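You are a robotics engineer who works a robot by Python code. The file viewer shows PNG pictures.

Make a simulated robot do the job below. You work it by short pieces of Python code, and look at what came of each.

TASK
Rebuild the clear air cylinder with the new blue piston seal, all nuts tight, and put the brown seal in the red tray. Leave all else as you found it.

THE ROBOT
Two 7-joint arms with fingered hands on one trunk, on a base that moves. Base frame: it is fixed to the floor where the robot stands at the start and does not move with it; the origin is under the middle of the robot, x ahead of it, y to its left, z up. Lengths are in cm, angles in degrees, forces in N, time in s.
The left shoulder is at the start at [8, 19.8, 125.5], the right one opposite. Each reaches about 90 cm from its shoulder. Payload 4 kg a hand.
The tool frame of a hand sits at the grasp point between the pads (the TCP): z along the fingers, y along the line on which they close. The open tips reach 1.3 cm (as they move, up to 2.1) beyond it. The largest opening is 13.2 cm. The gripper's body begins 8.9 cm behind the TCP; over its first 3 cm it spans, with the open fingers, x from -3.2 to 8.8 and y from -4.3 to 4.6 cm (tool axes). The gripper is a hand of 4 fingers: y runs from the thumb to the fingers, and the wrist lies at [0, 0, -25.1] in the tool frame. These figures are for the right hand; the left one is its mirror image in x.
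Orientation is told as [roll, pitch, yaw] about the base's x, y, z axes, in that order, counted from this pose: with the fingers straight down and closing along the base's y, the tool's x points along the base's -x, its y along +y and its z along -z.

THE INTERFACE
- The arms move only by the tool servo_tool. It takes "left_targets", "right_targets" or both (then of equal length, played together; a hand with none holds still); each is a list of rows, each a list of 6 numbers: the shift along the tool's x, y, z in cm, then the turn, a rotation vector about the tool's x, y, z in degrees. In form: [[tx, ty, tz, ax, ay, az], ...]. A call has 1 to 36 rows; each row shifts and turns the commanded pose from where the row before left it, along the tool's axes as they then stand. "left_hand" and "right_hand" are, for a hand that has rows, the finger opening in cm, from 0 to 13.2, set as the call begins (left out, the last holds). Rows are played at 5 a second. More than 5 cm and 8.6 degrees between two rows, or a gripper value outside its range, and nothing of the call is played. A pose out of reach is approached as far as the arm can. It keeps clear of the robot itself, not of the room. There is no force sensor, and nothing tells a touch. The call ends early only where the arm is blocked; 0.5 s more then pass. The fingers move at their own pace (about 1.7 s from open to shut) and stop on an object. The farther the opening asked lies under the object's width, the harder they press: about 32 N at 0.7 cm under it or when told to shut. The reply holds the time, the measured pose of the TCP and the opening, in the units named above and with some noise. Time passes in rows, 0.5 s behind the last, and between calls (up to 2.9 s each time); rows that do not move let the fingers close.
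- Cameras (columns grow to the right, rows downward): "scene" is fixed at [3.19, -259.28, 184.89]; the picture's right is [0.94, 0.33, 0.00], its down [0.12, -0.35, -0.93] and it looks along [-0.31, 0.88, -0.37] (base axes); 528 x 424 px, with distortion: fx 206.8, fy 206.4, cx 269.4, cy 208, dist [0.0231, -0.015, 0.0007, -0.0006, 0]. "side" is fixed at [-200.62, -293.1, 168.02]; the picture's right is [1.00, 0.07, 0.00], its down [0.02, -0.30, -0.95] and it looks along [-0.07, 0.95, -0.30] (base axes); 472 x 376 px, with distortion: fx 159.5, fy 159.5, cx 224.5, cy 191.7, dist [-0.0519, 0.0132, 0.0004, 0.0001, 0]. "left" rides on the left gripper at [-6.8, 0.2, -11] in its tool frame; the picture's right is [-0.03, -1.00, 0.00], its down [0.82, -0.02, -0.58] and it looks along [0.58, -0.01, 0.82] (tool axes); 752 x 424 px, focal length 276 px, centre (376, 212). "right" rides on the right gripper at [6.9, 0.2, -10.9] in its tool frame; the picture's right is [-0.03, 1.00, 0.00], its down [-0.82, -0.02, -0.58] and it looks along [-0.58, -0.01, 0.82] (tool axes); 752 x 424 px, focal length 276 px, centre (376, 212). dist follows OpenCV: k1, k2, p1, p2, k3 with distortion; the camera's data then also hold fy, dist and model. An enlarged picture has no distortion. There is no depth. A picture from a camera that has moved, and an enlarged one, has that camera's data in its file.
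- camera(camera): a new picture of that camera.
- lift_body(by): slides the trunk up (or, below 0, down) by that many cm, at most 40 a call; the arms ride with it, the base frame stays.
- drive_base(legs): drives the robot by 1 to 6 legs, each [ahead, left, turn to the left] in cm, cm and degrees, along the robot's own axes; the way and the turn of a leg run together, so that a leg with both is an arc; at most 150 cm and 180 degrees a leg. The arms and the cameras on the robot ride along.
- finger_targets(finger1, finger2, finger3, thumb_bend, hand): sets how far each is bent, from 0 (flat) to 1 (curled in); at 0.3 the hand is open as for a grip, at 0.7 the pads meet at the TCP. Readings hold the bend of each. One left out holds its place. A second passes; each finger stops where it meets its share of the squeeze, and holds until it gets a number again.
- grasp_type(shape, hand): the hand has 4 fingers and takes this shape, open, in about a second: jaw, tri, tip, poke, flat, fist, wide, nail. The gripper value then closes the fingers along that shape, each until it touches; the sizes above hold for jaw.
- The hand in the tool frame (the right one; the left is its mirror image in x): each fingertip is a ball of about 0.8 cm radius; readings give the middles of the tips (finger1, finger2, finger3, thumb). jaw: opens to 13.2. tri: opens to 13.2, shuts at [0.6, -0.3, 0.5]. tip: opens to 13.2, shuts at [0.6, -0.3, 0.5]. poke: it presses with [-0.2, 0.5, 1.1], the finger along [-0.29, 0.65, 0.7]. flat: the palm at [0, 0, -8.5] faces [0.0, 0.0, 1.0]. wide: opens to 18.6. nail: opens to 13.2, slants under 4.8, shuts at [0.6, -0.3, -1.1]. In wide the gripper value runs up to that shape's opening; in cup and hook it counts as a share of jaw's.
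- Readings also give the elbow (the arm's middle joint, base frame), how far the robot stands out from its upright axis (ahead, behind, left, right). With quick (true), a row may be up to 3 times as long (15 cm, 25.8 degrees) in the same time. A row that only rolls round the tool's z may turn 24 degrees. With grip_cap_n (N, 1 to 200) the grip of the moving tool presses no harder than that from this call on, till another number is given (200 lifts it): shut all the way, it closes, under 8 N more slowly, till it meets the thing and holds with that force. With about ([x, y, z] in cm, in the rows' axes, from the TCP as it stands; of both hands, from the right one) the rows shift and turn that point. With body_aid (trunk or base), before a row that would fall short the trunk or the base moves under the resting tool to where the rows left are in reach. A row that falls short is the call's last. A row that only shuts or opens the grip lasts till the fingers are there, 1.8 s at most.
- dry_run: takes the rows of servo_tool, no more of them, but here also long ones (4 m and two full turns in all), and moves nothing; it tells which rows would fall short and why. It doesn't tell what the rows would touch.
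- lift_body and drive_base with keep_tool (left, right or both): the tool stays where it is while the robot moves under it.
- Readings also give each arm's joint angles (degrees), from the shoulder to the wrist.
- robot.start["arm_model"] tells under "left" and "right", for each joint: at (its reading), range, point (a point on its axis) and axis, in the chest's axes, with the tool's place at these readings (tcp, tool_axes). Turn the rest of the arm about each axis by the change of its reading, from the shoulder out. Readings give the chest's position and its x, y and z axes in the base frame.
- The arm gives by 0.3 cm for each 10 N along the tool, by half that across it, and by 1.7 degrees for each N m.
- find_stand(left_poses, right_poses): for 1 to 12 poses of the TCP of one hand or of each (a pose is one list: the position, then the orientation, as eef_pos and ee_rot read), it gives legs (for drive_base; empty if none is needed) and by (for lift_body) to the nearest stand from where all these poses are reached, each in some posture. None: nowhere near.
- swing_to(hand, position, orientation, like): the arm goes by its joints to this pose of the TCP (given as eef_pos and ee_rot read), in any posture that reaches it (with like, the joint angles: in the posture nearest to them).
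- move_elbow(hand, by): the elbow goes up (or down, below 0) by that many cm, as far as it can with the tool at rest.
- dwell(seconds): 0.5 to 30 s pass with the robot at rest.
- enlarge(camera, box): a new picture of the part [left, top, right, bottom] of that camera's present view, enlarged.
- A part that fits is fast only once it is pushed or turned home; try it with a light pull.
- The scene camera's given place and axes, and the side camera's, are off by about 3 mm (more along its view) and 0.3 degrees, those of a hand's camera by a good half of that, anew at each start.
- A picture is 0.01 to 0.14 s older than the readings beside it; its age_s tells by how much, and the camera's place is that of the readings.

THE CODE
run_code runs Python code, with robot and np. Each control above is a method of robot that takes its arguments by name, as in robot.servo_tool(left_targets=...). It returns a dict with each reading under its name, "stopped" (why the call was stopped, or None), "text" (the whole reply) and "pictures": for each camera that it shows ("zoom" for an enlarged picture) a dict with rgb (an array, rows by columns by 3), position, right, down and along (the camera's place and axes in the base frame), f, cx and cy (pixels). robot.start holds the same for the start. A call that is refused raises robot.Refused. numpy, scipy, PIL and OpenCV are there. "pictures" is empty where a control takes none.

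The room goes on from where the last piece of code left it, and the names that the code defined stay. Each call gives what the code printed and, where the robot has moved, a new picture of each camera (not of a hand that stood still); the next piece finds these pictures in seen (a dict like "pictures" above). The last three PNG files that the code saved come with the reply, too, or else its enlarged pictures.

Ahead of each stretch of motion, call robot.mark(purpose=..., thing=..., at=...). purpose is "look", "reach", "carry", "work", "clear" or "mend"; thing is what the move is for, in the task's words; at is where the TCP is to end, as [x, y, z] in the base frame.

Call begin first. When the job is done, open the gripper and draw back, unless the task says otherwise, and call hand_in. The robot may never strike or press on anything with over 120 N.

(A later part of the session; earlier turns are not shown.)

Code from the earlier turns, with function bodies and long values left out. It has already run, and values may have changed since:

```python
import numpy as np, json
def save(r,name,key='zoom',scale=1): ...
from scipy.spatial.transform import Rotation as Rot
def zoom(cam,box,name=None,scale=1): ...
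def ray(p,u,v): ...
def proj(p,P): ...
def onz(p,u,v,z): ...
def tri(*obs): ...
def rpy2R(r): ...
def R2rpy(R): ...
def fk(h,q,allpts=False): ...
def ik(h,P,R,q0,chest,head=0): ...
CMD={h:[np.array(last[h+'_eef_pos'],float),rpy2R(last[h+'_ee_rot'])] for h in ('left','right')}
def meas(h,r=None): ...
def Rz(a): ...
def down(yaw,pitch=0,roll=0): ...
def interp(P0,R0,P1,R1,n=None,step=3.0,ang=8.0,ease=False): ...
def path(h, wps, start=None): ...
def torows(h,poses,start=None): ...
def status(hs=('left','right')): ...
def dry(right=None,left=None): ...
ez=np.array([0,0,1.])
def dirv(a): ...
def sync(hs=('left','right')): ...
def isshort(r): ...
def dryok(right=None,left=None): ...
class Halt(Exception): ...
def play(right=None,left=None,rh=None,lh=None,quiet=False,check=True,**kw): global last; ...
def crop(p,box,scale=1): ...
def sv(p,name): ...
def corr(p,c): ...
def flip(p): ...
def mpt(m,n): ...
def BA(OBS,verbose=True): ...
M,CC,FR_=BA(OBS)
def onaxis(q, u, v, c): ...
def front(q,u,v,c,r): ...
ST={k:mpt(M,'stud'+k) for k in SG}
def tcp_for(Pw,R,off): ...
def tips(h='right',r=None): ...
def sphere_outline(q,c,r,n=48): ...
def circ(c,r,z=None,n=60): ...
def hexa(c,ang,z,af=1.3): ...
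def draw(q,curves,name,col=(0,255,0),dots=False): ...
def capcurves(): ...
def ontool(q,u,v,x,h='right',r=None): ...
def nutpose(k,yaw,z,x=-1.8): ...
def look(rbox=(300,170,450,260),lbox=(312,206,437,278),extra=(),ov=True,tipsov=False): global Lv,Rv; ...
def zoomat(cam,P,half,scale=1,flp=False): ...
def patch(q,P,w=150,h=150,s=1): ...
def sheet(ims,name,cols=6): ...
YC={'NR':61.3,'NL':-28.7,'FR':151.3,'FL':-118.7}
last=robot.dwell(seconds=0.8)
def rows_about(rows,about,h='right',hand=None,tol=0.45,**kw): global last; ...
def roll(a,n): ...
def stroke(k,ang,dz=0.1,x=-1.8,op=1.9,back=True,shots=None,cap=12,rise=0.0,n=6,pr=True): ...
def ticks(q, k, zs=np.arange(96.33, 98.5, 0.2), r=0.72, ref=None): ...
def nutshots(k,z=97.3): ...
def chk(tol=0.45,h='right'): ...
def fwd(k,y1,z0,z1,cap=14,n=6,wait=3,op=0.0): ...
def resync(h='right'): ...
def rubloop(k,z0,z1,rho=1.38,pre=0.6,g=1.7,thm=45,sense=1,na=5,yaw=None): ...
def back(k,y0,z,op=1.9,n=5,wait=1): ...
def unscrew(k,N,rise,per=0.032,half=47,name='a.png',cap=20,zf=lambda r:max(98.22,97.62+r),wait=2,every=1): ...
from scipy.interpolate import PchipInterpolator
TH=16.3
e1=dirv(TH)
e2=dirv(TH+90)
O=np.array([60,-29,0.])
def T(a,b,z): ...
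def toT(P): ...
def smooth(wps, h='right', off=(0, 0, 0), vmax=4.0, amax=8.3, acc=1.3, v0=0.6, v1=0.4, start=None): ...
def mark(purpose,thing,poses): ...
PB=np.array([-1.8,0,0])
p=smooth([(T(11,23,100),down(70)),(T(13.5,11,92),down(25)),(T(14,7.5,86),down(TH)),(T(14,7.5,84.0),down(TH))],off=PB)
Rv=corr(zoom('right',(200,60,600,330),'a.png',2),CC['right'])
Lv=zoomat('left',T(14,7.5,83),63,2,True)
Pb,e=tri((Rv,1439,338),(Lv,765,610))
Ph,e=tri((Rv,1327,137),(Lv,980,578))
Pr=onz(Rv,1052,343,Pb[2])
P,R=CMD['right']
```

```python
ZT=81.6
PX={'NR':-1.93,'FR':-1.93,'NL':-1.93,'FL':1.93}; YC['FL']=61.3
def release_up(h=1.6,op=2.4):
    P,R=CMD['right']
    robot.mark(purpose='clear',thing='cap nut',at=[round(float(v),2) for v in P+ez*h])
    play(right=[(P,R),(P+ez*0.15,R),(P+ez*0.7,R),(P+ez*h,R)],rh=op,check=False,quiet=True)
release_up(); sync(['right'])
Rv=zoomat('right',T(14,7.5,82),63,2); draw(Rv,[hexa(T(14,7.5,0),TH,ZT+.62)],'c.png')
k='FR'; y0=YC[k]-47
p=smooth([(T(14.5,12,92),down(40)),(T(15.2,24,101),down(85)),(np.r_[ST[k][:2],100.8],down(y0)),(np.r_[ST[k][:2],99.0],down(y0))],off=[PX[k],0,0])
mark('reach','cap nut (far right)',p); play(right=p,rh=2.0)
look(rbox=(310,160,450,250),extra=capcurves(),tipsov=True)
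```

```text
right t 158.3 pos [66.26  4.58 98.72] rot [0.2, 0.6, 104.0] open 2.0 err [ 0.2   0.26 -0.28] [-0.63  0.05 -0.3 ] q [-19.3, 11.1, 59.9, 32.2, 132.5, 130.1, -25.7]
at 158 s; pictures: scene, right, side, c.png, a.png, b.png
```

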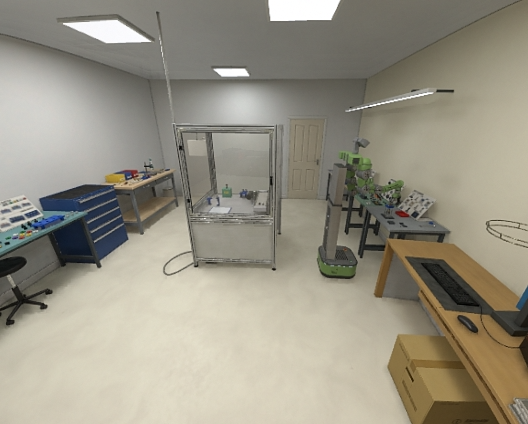

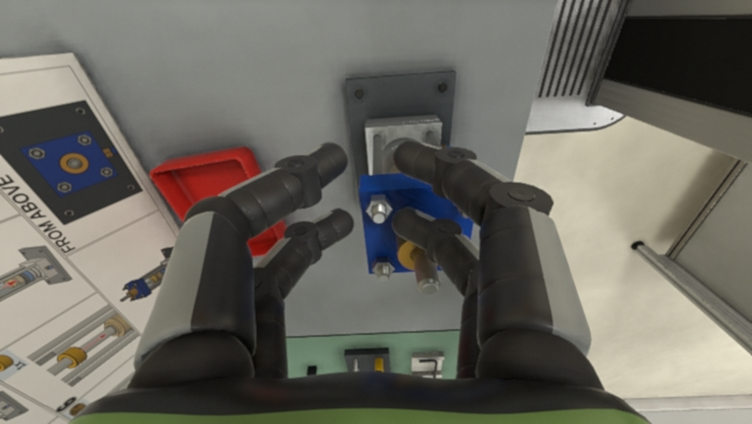

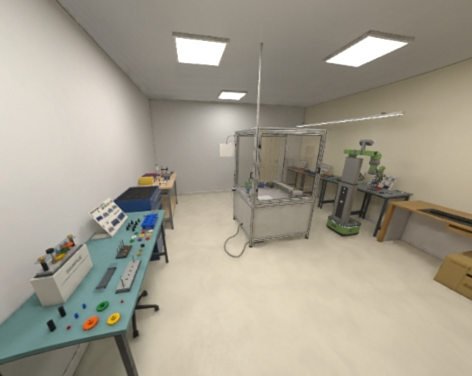

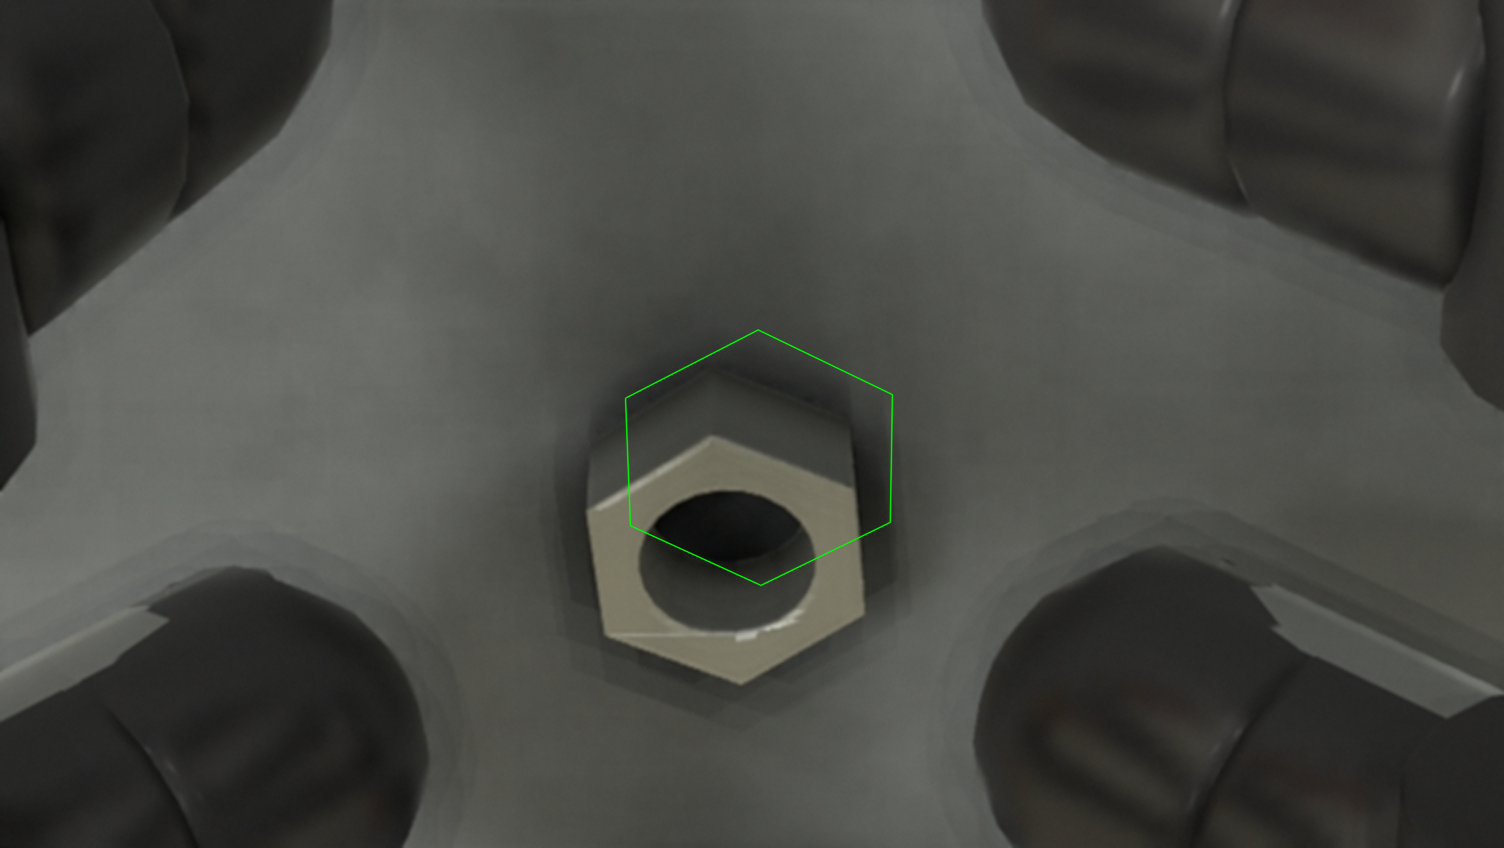

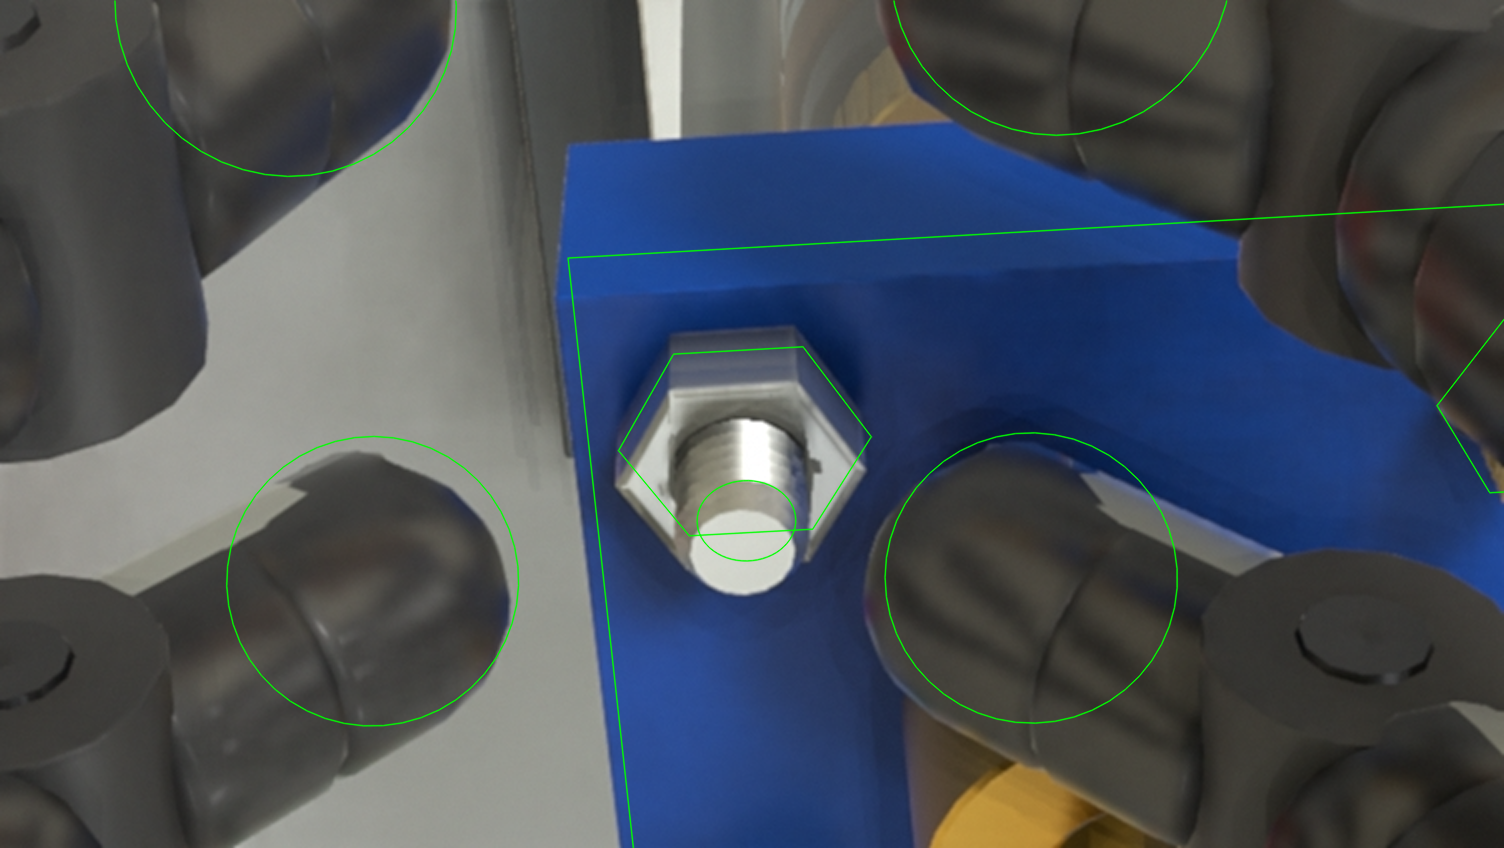

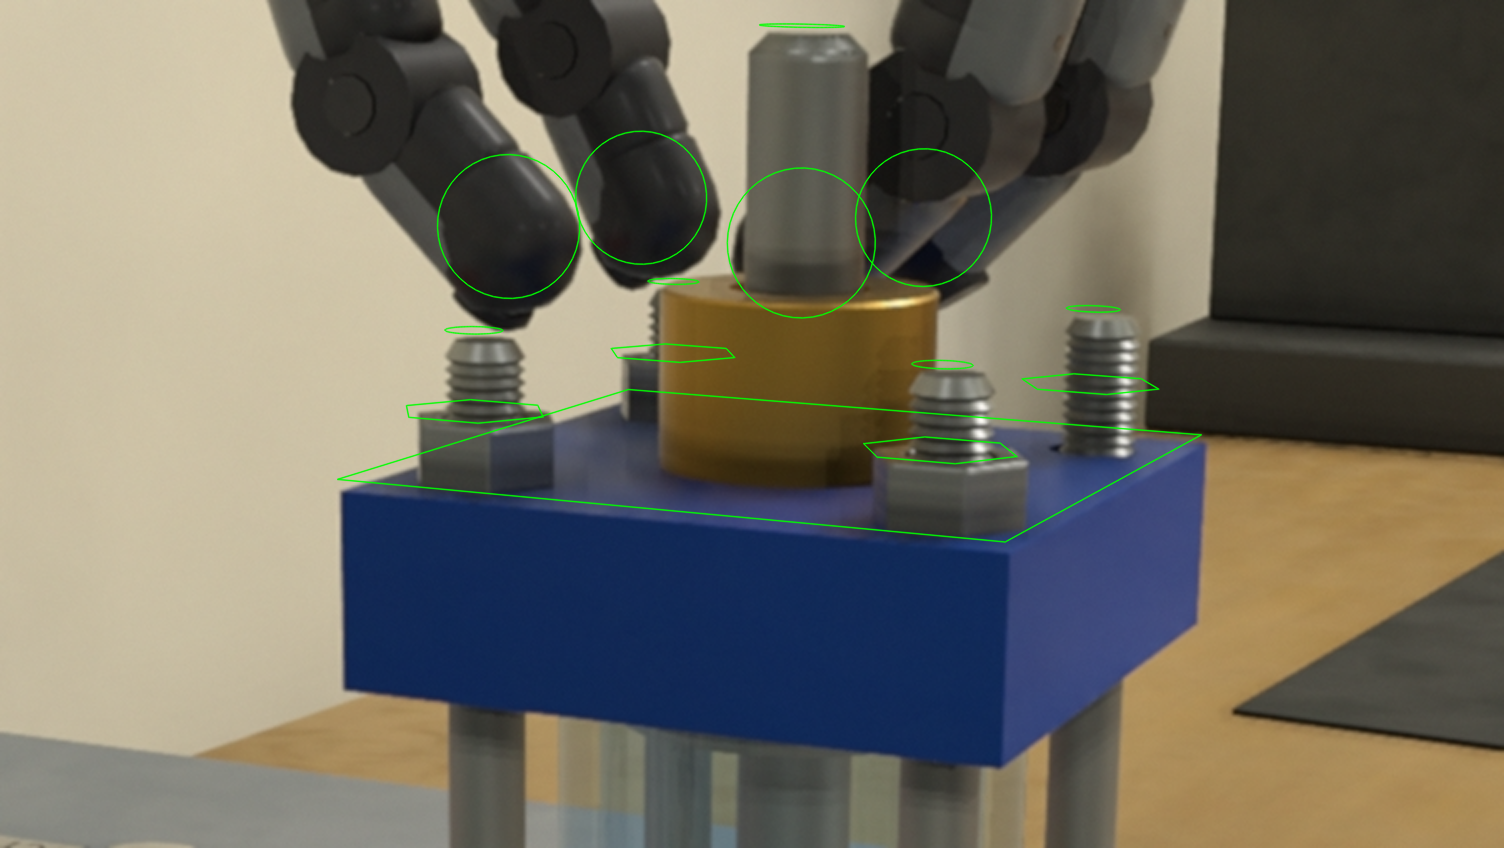

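```python
LOG=[]
def zoomat(cam,P,half,scale=1,flp=False,tag=None):
    p=robot.camera(camera=cam)['pictures'][cam]
    q=corr(p,CC[cam]); u,v=proj(q,P)[0]
    w=max(half,63); h=w*424/752
    l=int(np.clip(u-w,0,752-2*w)); t=int(np.clip(v-h,0,424-2*h))
    z=zoom(cam,[l,t,l+int(2*w),t+int(2*h)],None,scale)
    if flp: z=flip(z)
    if tag: LOG.append((cam,tag,z,{k:v for k,v in last.items() if k not in('pictures','text')}))
    return corr(z,CC[cam])
def nutshots(k,z=97.3,tag=None):
    P=np.r_[ST[k][:2],z]
    return patch(zoomat('right',P,63,tag=tag),P,200,200,1.5),ticks(patch(zoomat('left',P,63,flp=True),P,150,150,2),k)
def resync(h='right',g=1.0,gr=0.0):
    P,R=meas(h); CMD[h][0]=CMD[h][0]+g*(P-CMD[h][0])
    if gr: CMD[h][1]=Rot.from_rotvec(gr*Rot.from_matrix(R@CMD[h][1].T).as_rotvec()).as_matrix()@CMD[h][1]
def curyaw(ref): y=R2rpy(CMD['right'][1])[2]; return ref+((y-ref+180)%360-180)
def back(k,y0,z,op=1.9,n=5,wait=1,zend=None):
    y1=curyaw(y0); x=PX[k]; zend=z if zend is None else zend
    play(right=[nutpose(k,y1,z,x)]*wait+[nutpose(k,y,z,x) for y in np.linspace(y1,y0,n+1)[1:-1]]+[nutpose(k,y0,zend,x)],rh=op,quick=True,quiet=True,check=False)
    return chk()
def fwd(k,y1,z0,z1,cap=20,n=5,wait=2,op=0.0):
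    y0=curyaw(y1); x=PX[k]
    play(right=[nutpose(k,y0,z0,x)]*wait+[nutpose(k,y,z,x) for y,z in zip(np.linspace(y0,y1,n+1)[1:],np.linspace(z0,z1,n+1)[1:])],rh=op,quick=True,quiet=True,check=False,grip_cap_n=cap)
    return chk()
def unscrew(k,N,rise,per=0.032,half=47,name='a.png',cap=200,zf=lambda r:max(98.17,97.62+r),wait=2,every=1,first=False,pull=0.0):
    sh=[];sb=[]; i_,j_=(1,2) if PX[k]<0 else (0,3)
    for i in range(N):
        t0=last['t']; z=zf(rise); eb=None
        if not(first and i==0): eb=back(k,YC[k]-half,max(z,98.35),zend=z+0.08)
        t1=last['t']
        shot=(N-1-i)%every==0
        if shot: sb.append(nutshots(k,tag=k)[0])
        e=fwd(k,YC[k]+half,z,z+per+pull,cap=cap,n=5,wait=wait); rise+=per
        if shot: sh.append(nutshots(k))
        f=np.array(last['right_fingertips'])
        print(i,'dt %.1f %.1f'%(t1-t0,last['t']-t1),'back',eb,'err',e,'z',meas('right')[0][2],'tips',f[i_,1],f[j_,1])
    sheet(sb+[s[0] for s in sh]+[s[1] for s in sh],name,cols=len(sb))
    return rise
zoomat('right',ST[k],63,tag=k)
resync(gr=0.8)
play(right=[nutpose(k,y0,z,PX[k]) for z in (98.55,98.35,98.25)],check=False)
robot.mark(purpose='work',thing='cap nut (far right)',at=list(map(float,nutpose(k,YC[k]+47,98.2,PX[k])[0])))
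dryok(right=[nutpose(k,y,98.2,PX[k]) for y in np.linspace(y0,y0+94,13)])
rise=unscrew(k,4,0.0,first=True,wait=3)
```

```text
right t 159.4 pos [66.01  4.31 98.44] rot [-0.1, 0.0, 104.4] open 2.0 err [-0.05 -0.01  0.19] [ 0.02 -0.1   0.1 ] q [-19.0, 9.3, 60.3, 33.6, 133.5, 129.2, -25.9]
0 dt 0.0 2.7 back None err [-0.13  0.16  0.29] z 98.49 tips 0.87 -0.72
1 dt 1.7 2.9 back [-0.18  0.03 -0.01] err [0.03 0.3  0.3 ] z 98.5 tips 0.93 -0.7
2 dt 1.7 2.7 back [ 0.11 -0.08  0.11] err [0.13 0.13 0.34] z 98.54 tips 0.92 -0.85
3 dt 1.8 2.7 back [0.07 0.02 0.11] err [0.01 0.12 0.38] z 98.58 tips 0.81 -0.71
at 176 s; pictures: scene, right, side, a.png
```

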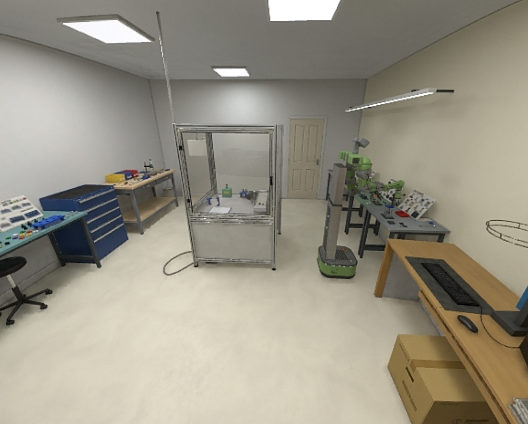

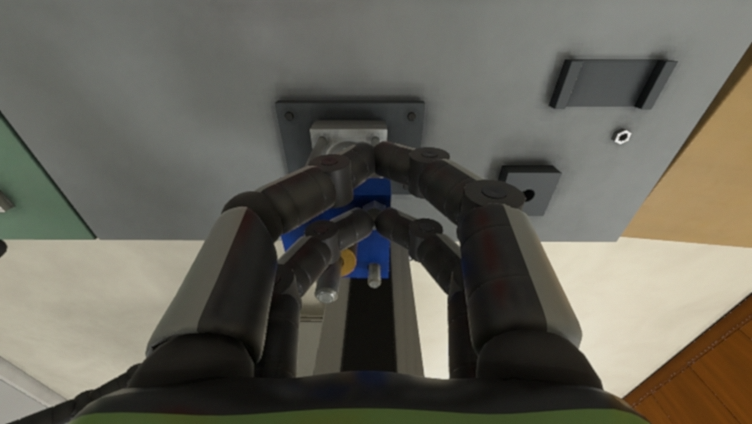

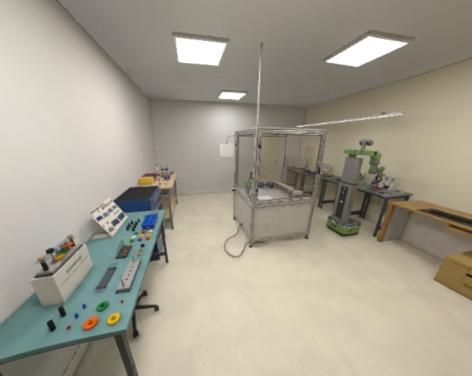

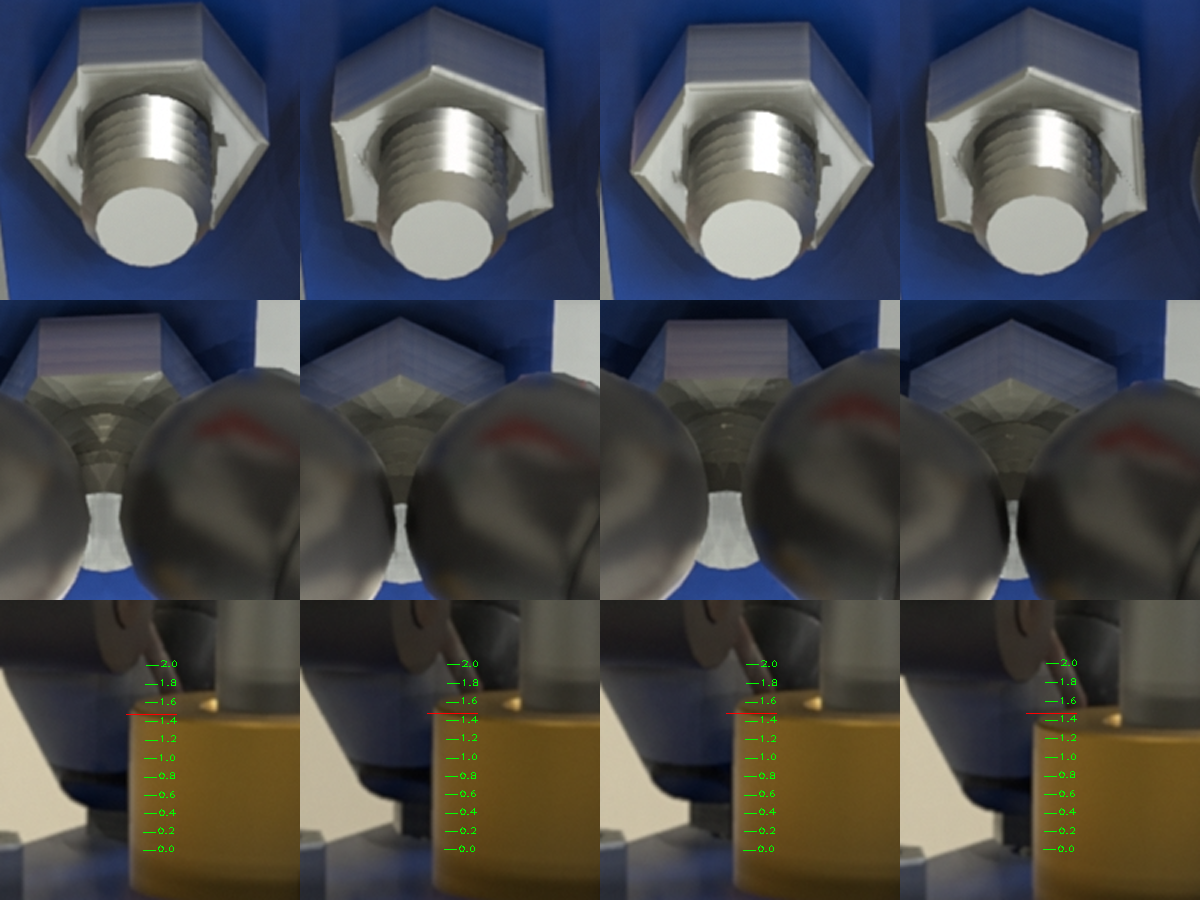

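```python
rise=unscrew(k,10,rise,every=2)
```

```text
0 dt 1.7 2.6 back [ 0.01 -0.1   0.12] err [0.16 0.18 0.26] z 98.46 tips 0.91 -0.89
1 dt 1.7 2.5 back [-0.   -0.14  0.16] err [0.02 0.1  0.29] z 98.49 tips 0.87 -0.82
2 dt 1.7 2.5 back [ 0.02 -0.04  0.09] err [0.12 0.29 0.34] z 98.54 tips 1.01 -0.82
3 dt 1.7 2.5 back [0.16 0.06 0.15] err [-0.02  0.2   0.45] z 98.65 tips 0.85 -0.72
right t 196.7 pos [67.81  7.05 98.61] rot [-0.3, 0.1, -161.6] open 0.02 err [0.39 0.25 0.41] [ 0.32 -0.    0.1 ] q [-20.1, 18.0, 62.1, 16.9, 139.9, 119.1, -112.6]
Traceback (most recent call last):
  File "code46", line 1, in <module>
    rise=unscrew(k,10,rise,every=2)
  File "code45", line 35, in unscrew
    e=fwd(k,YC[k]+half,z,z+per+pull,cap=cap,n=5,wait=wait); rise+=per
  File "code45", line 26, in fwd
    return chk()
  File "code36", line 16, in chk
    if np.linalg.norm(e[:2])>tol: status([h]); raise Halt('pose error')
                                               ^^^^^^^^^^^^^^^^^^^^^^^^
Halt: pose error
at 197 s; pictures: scene, right, side, 471_zoom.png, 474_zoom.png, 476_zoom.png
```

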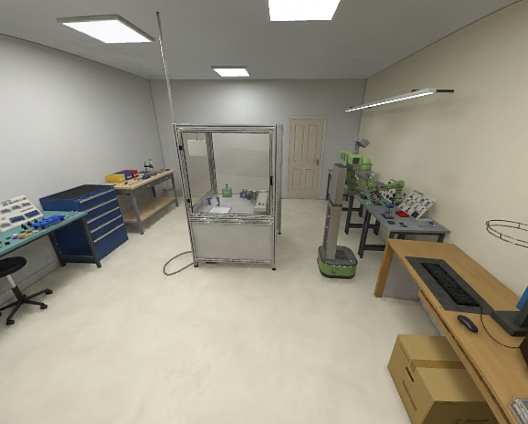

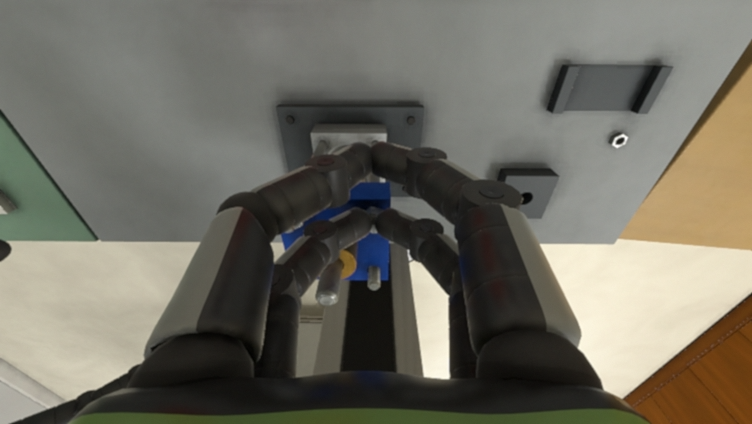

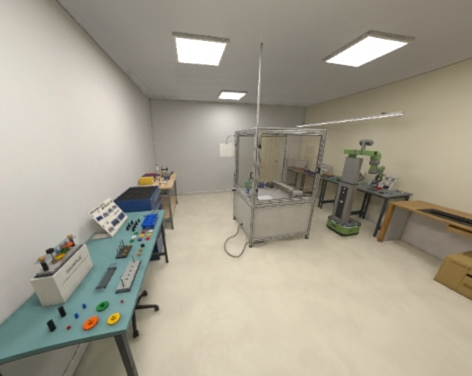

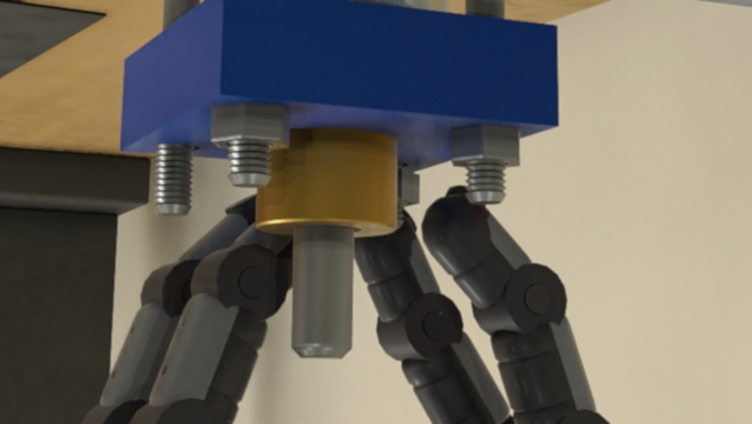

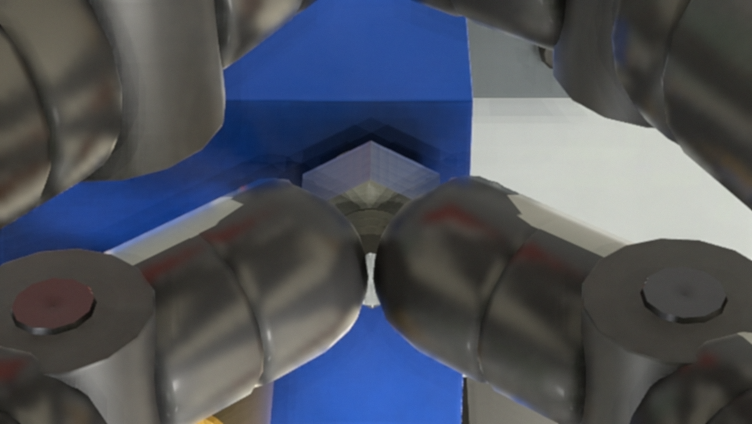

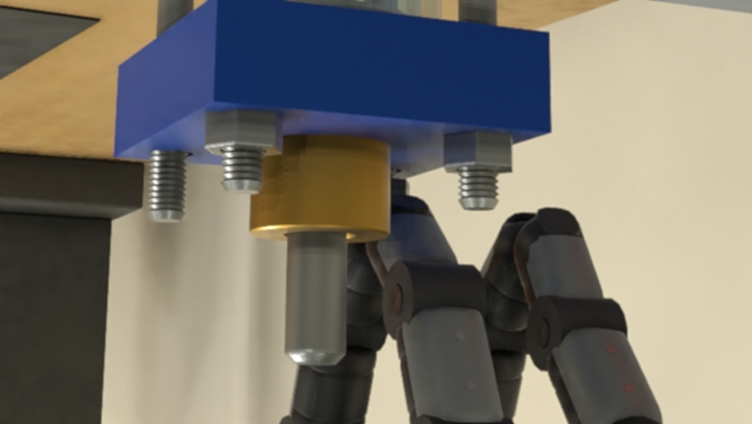

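```python
def back(k,y0,z,op=1.9,n=5,wait=1,zend=None):
    y1=curyaw(y0); x=PX[k]; zend=z if zend is None else zend
    play(right=[nutpose(k,y1,z,x)]*wait+[nutpose(k,y,z,x) for y in np.linspace(y1,y0,n+1)[1:-1]]+[nutpose(k,y0,zend,x)],rh=op,quick=True,quiet=True,check=False)
    e=chk(0.4); resync(g=0.4); return e
def fwd(k,y1,z0,z1,cap=20,n=5,wait=2,op=0.0):
    y0=curyaw(y1); x=PX[k]
    play(right=[nutpose(k,y0,z0,x)]*wait+[nutpose(k,y,z,x) for y,z in zip(np.linspace(y0,y1,n+1)[1:],np.linspace(z0,z1,n+1)[1:])],rh=op,quick=True,quiet=True,check=False,grip_cap_n=cap)
    return chk(0.6)
rise=unscrew(k,5,0.29,cap=20)
```

```text
0 dt 1.9 1.9 back [0.27 0.13 0.14] err [0.15 0.09 0.49] z 98.69 tips 0.8 -0.82
1 dt 1.7 2.4 back [ 0.02 -0.1  -0.01] err [0.21 0.22 0.34] z 98.54 tips 0.93 -0.84
2 dt 1.7 2.0 back [ 0.07 -0.07  0.24] err [0.38 0.23 0.39] z 98.59 tips 0.67 -0.88
3 dt 1.6 1.9 back [-0.   -0.12  0.07] err [0.45 0.12 0.31] z 98.51 tips 0.73 -0.91
4 dt 1.6 1.8 back [ 0.04 -0.06  0.14] err [0.22 0.34 0.35] z 98.55 tips 0.99 -0.84
at 215 s; pictures: scene, side, a.png
```

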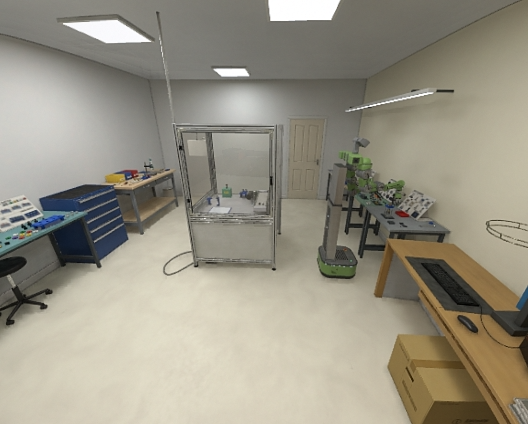

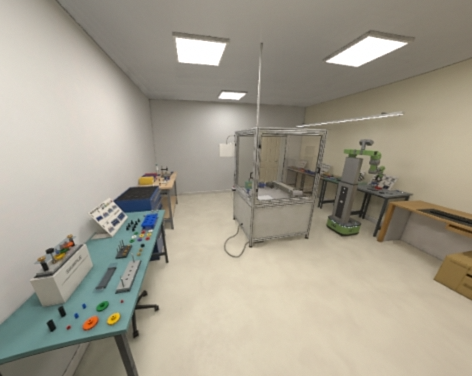

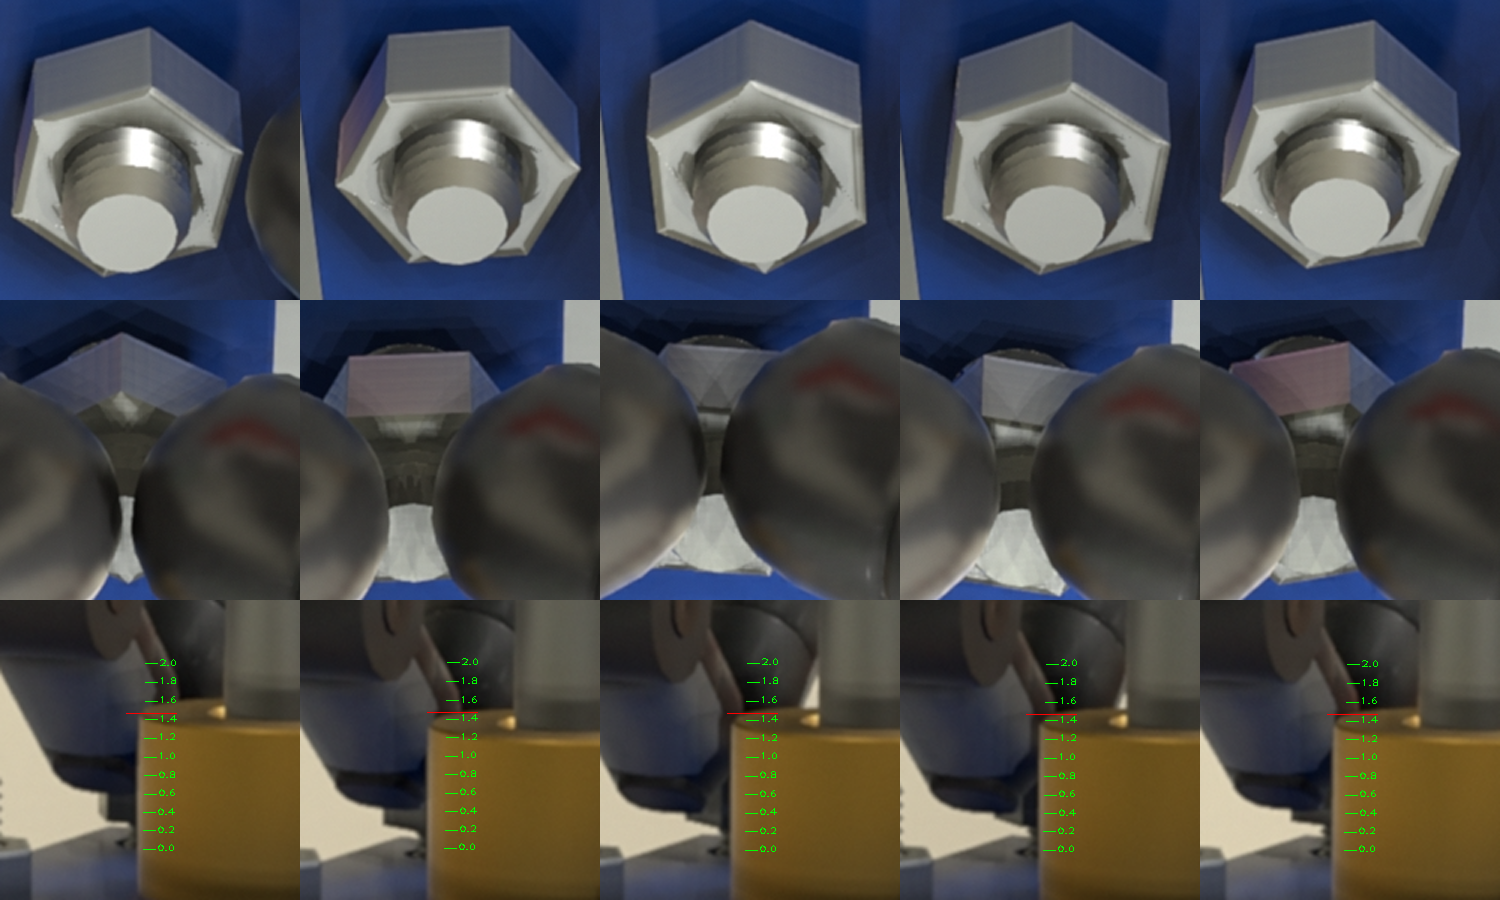

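```python
from scipy.ndimage import map_coordinates, gaussian_filter
from scipy.optimize import minimize
def fit_disc(q,c,r,search=0.45,sign=1,ch=None):
    # find the image of a horizontal circle (bright inside if sign>0) near point c; returns centre pixel and score
    g=q['rgb'].astype(float); g=g.mean(2) if ch is None else g@np.array(ch,float)
    g=gaussian_filter(g,0.8)
    u0=proj(q,c)[0]; a=proj(q,circ(c,r,n=49))[:-1]-u0; nrm=a/np.linalg.norm(a,axis=1)[:,None]
    px=np.linalg.norm(a,axis=1).max()/r
    def sc(d):
        pi=u0+d+a-1.5*nrm; po=u0+d+a+1.5*nrm
        v=sign*(map_coordinates(g,pi[:,::-1].T,order=1,mode='nearest')-map_coordinates(g,po[:,::-1].T,order=1,mode='nearest'))
        return np.mean(np.tanh(v/15))
    s=int(search*px); best=max(((sc(np.array([i,j])),i,j) for i in range(-s,s+1,2) for j in range(-s,s+1,2)))
    o=minimize(lambda d:-sc(d),best[1:],method='Nelder-Mead',options=dict(xatol=.05,initial_simplex=np.array(best[1:])+np.array([[0,0],[1.5,0],[0,1.5]])))
    return u0+o.x,-o.fun
SO=[]
def harvest():
    while LOG:
        cam,tag,z,rd=LOG.pop(0); q=corr(z,CC[cam])
        uv,s=fit_disc(q,ST[tag],0.3)
        P,R=meas('right',rd); Q=onz(q,*uv,ST[tag][2])
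        print(tag,'yaw',rd['right_ee_rot'][2],'score %.2f'%s,'offset table',toT(Q)-toT(ST[tag]))
        if s>0.55: SO.append((cam,{k:v for k,v in z.items() if k!='rgb'},tag,uv))
eb=back(k,YC[k]-45,98.35,zend=98.25); print(eb)
sv(nutshots(k,tag=k)[0],'a.png')
harvest()
```

```text
[-0.1  -0.18  0.07]
FR yaw 104.0 score 1.00 offset table [0.03 0.23 0.  ]
FR yaw 104.4 score 1.00 offset table [0.04 0.26 0.  ]
FR yaw 104.2 score 1.00 offset table [0.07 0.35 0.  ]
FR yaw 104.1 score 1.00 offset table [0.02 0.35 0.  ]
FR yaw 104.1 score 1.00 offset table [0.1  0.32 0.  ]
FR yaw 104.2 score 1.00 offset table [-0.    0.36  0.  ]
FR yaw 104.1 score 1.00 offset table [0.12 0.49 0.  ]
FR yaw 104.3 score 1.00 offset table [0.17 0.3  0.  ]
FR yaw 104.1 score 0.99 offset table [-0.02  0.24  0.  ]
FR yaw 104.2 score 0.99 offset table [-0.03  0.23  0.  ]
FR yaw 104.1 score 0.99 offset table [-0.01  0.23  0.  ]
FR yaw 104.2 score 0.97 offset table [0.08 0.18 0.  ]
FR yaw 106.4 score 0.96 offset table [-0.09  0.31  0.  ]
at 218 s; pictures: scene, right, side, a.png
```

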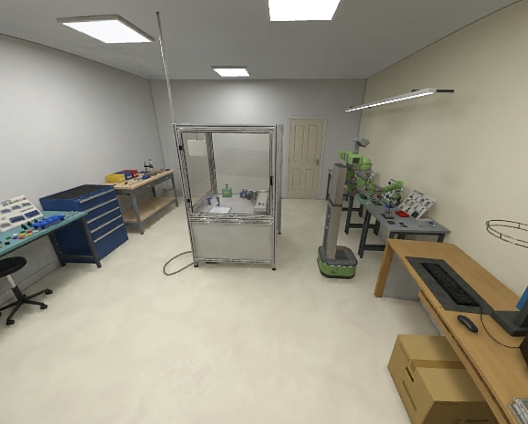

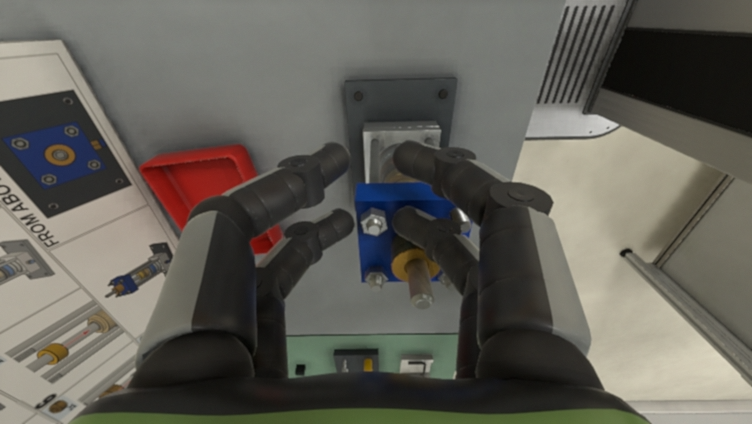

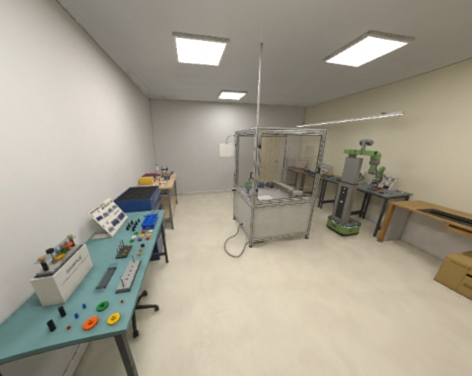

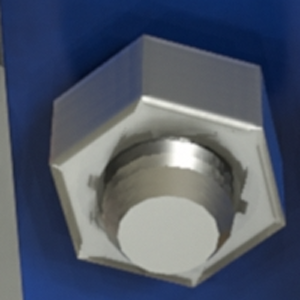

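```python
ST0={k_:v.copy() for k_,v in ST.items()}
for k_ in ST: ST[k_]=ST0[k_]-0.07*e1+0.15*e2
PX={'NR':-1.83,'FR':-1.83,'NL':-1.83,'FL':1.83}
rise=unscrew(k,3,0.42,cap=20,half=45,first=True,zf=lambda r:98.2,pull=0.15,wait=3)
```

```text
0 dt 0.0 2.1 back None err [0.04 0.03 0.23] z 98.61 tips 0.92 -0.86
1 dt 2.3 2.1 back [ 0.1  -0.15  0.01] err [-0.05  0.06  0.28] z 98.66 tips 1.02 -0.71
2 dt 2.3 2.1 back [-0.    0.01  0.19] err [-0.1   0.08  0.19] z 98.57 tips 0.84 -0.77
at 228 s; pictures: scene, right, side, a.png
```

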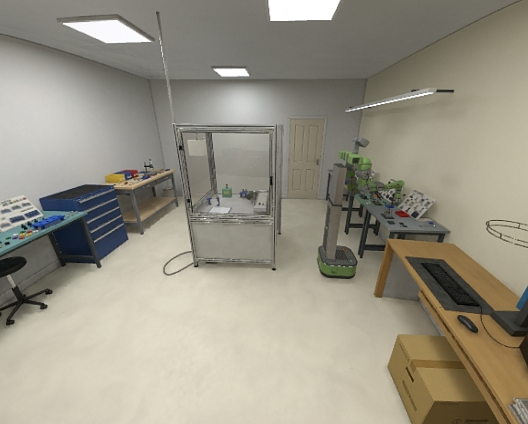

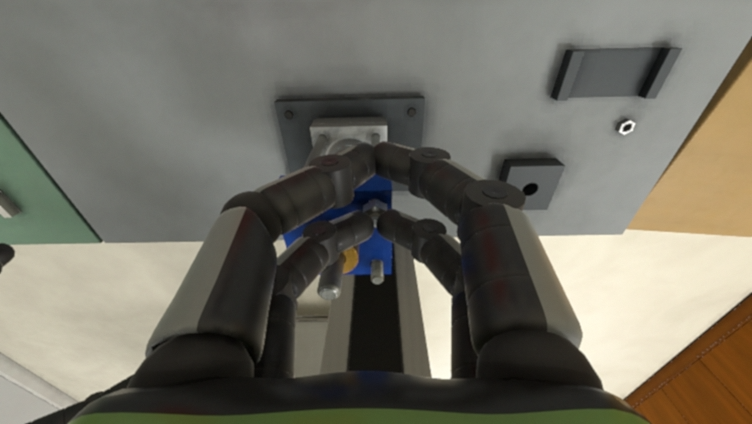

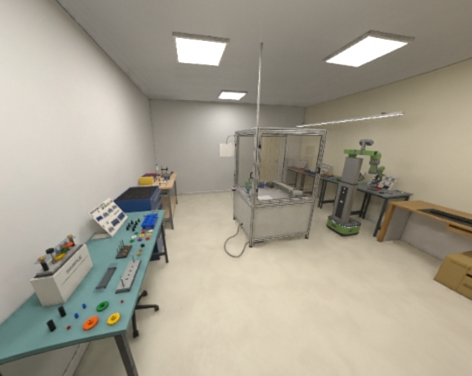

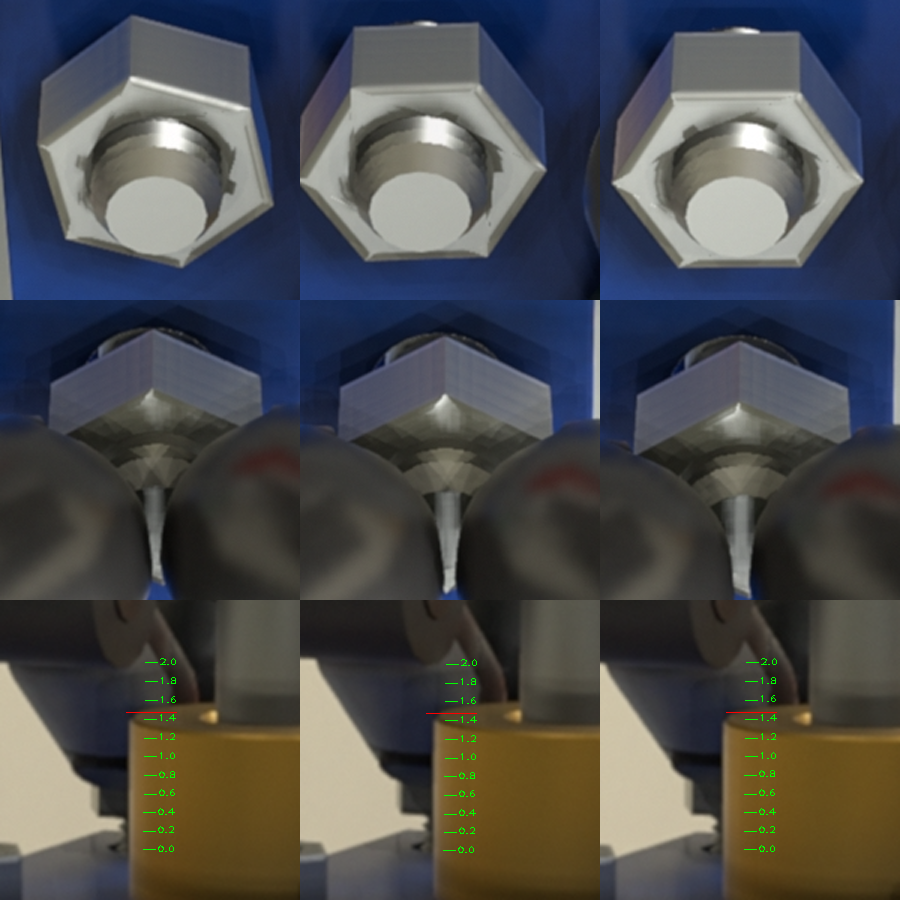

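```python
rise=unscrew(k,3,0.45,cap=20,half=45,zf=lambda r:98.1,wait=3)
def pulltest(k,d=0.6):
    P,R=CMD['right']; z0=meas('right')[0][2]
    zc=z0+d
    play(right=[(np.r_[P[:2],z],R) for z in np.linspace(P[2],zc,4)[1:]],check=False,quiet=True)
    print('pull: rose',round(meas('right')[0][2]-z0,2),'of',d,last['right_fingertips'])
    sheet(list(nutshots(k,97.6)),'b.png')
pulltest(k)
```

```text
0 dt 2.3 3.0 back [-0.    0.09 -0.08] err [-0.08 -0.08  0.45] z 98.58 tips 1.0 -0.92
1 dt 1.6 2.6 back [-0.12  0.06 -0.02] err [ 0.03 -0.09  0.07] z 98.2 tips 1.25 -1.09
2 dt 1.8 2.0 back [-0.09  0.15  0.12] err [ 0.1   0.04 -0.  ] z 98.13 tips 1.24 -1.1
pull: rose 0.64 of 0.6 [[1.85, 0.63, 0.49], [-1.77, 1.24, 0.37], [-1.77, -1.1, 0.51], [1.73, -0.36, 0.51]]
at 243 s; pictures: scene, side, a.png, b.png
```

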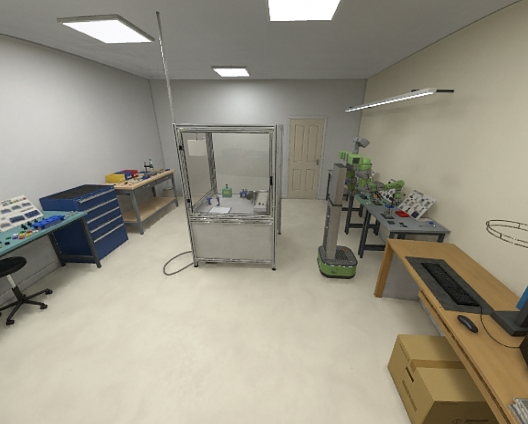

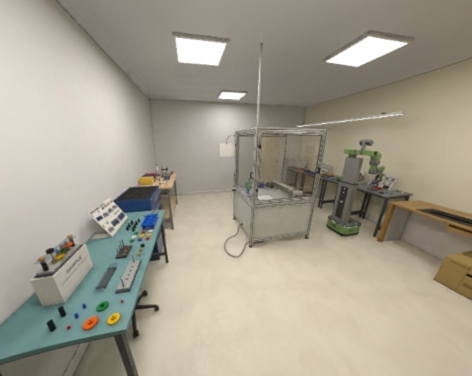

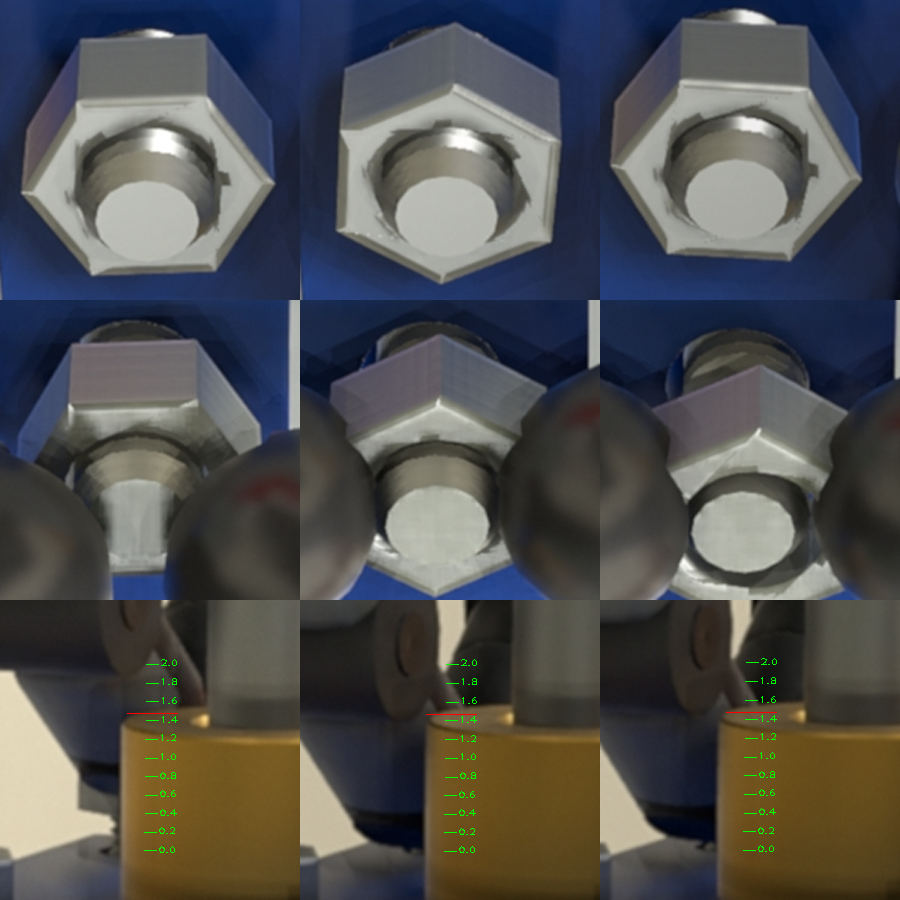

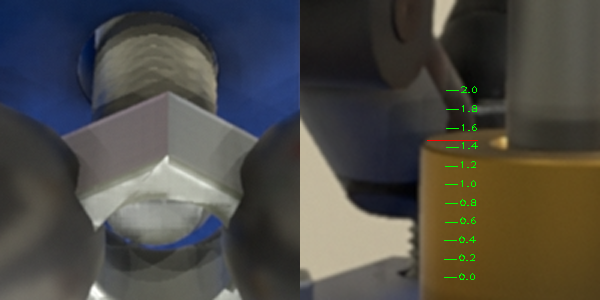

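```python
def lay_nut(k,a,b,via,yaw=TH,x=-1.8):
    P,R=CMD['right']; Q=P+R@[x,0,0]; y=curyaw(yaw+60)
    p=smooth([(np.r_[Q[:2],100.2],R)]+via+[(T(a,b,86),down(yaw)),(T(a,b,83.7),down(yaw))],off=[x,0,0])
    mark('carry','cap nut',p); play(right=p)
    resync(); R=down(yaw)
    play(right=[(tcp_for(T(a,b,z),R,[x,0,0]),R) for z in (83.45,83.33)],check=False)
    print(last['right_fingertips'])
    release_up()
    q=zoomat('right',T(a,b,82),63,2); draw(q,[hexa(T(a,b,0),TH,ZT+.62)],'c.png'); return q
q=lay_nut(k,11.8,7.4,[(T(15.5,24,100.5),down(150)),(T(13,13,94),down(70))])
```

```text
right t 249.0 pos [ 67.76 -19.07  83.72] rot [0.2, 0.1, 16.4] open 0.01 err [0.24 0.02 0.02] [0.16 0.15 0.1 ] q [8.8, 0.9, 33.4, 59.4, 142.2, 114.8, 42.9]
right t 249.9 pos [ 67.31 -19.17  83.37] rot [0.2, 0.1, 16.3] open 0.01 err [-0.21 -0.08  0.04] [ 0.16  0.15 -0.  ] q [8.7, 0.4, 33.2, 59.7, 142.5, 114.3, 43.2]
[[1.85, 0.63, 0.49], [-1.77, 1.24, 0.37], [-1.77, -1.1, 0.51], [1.73, -0.36, 0.51]]
at 252 s; pictures: scene, right, side, c.png
```

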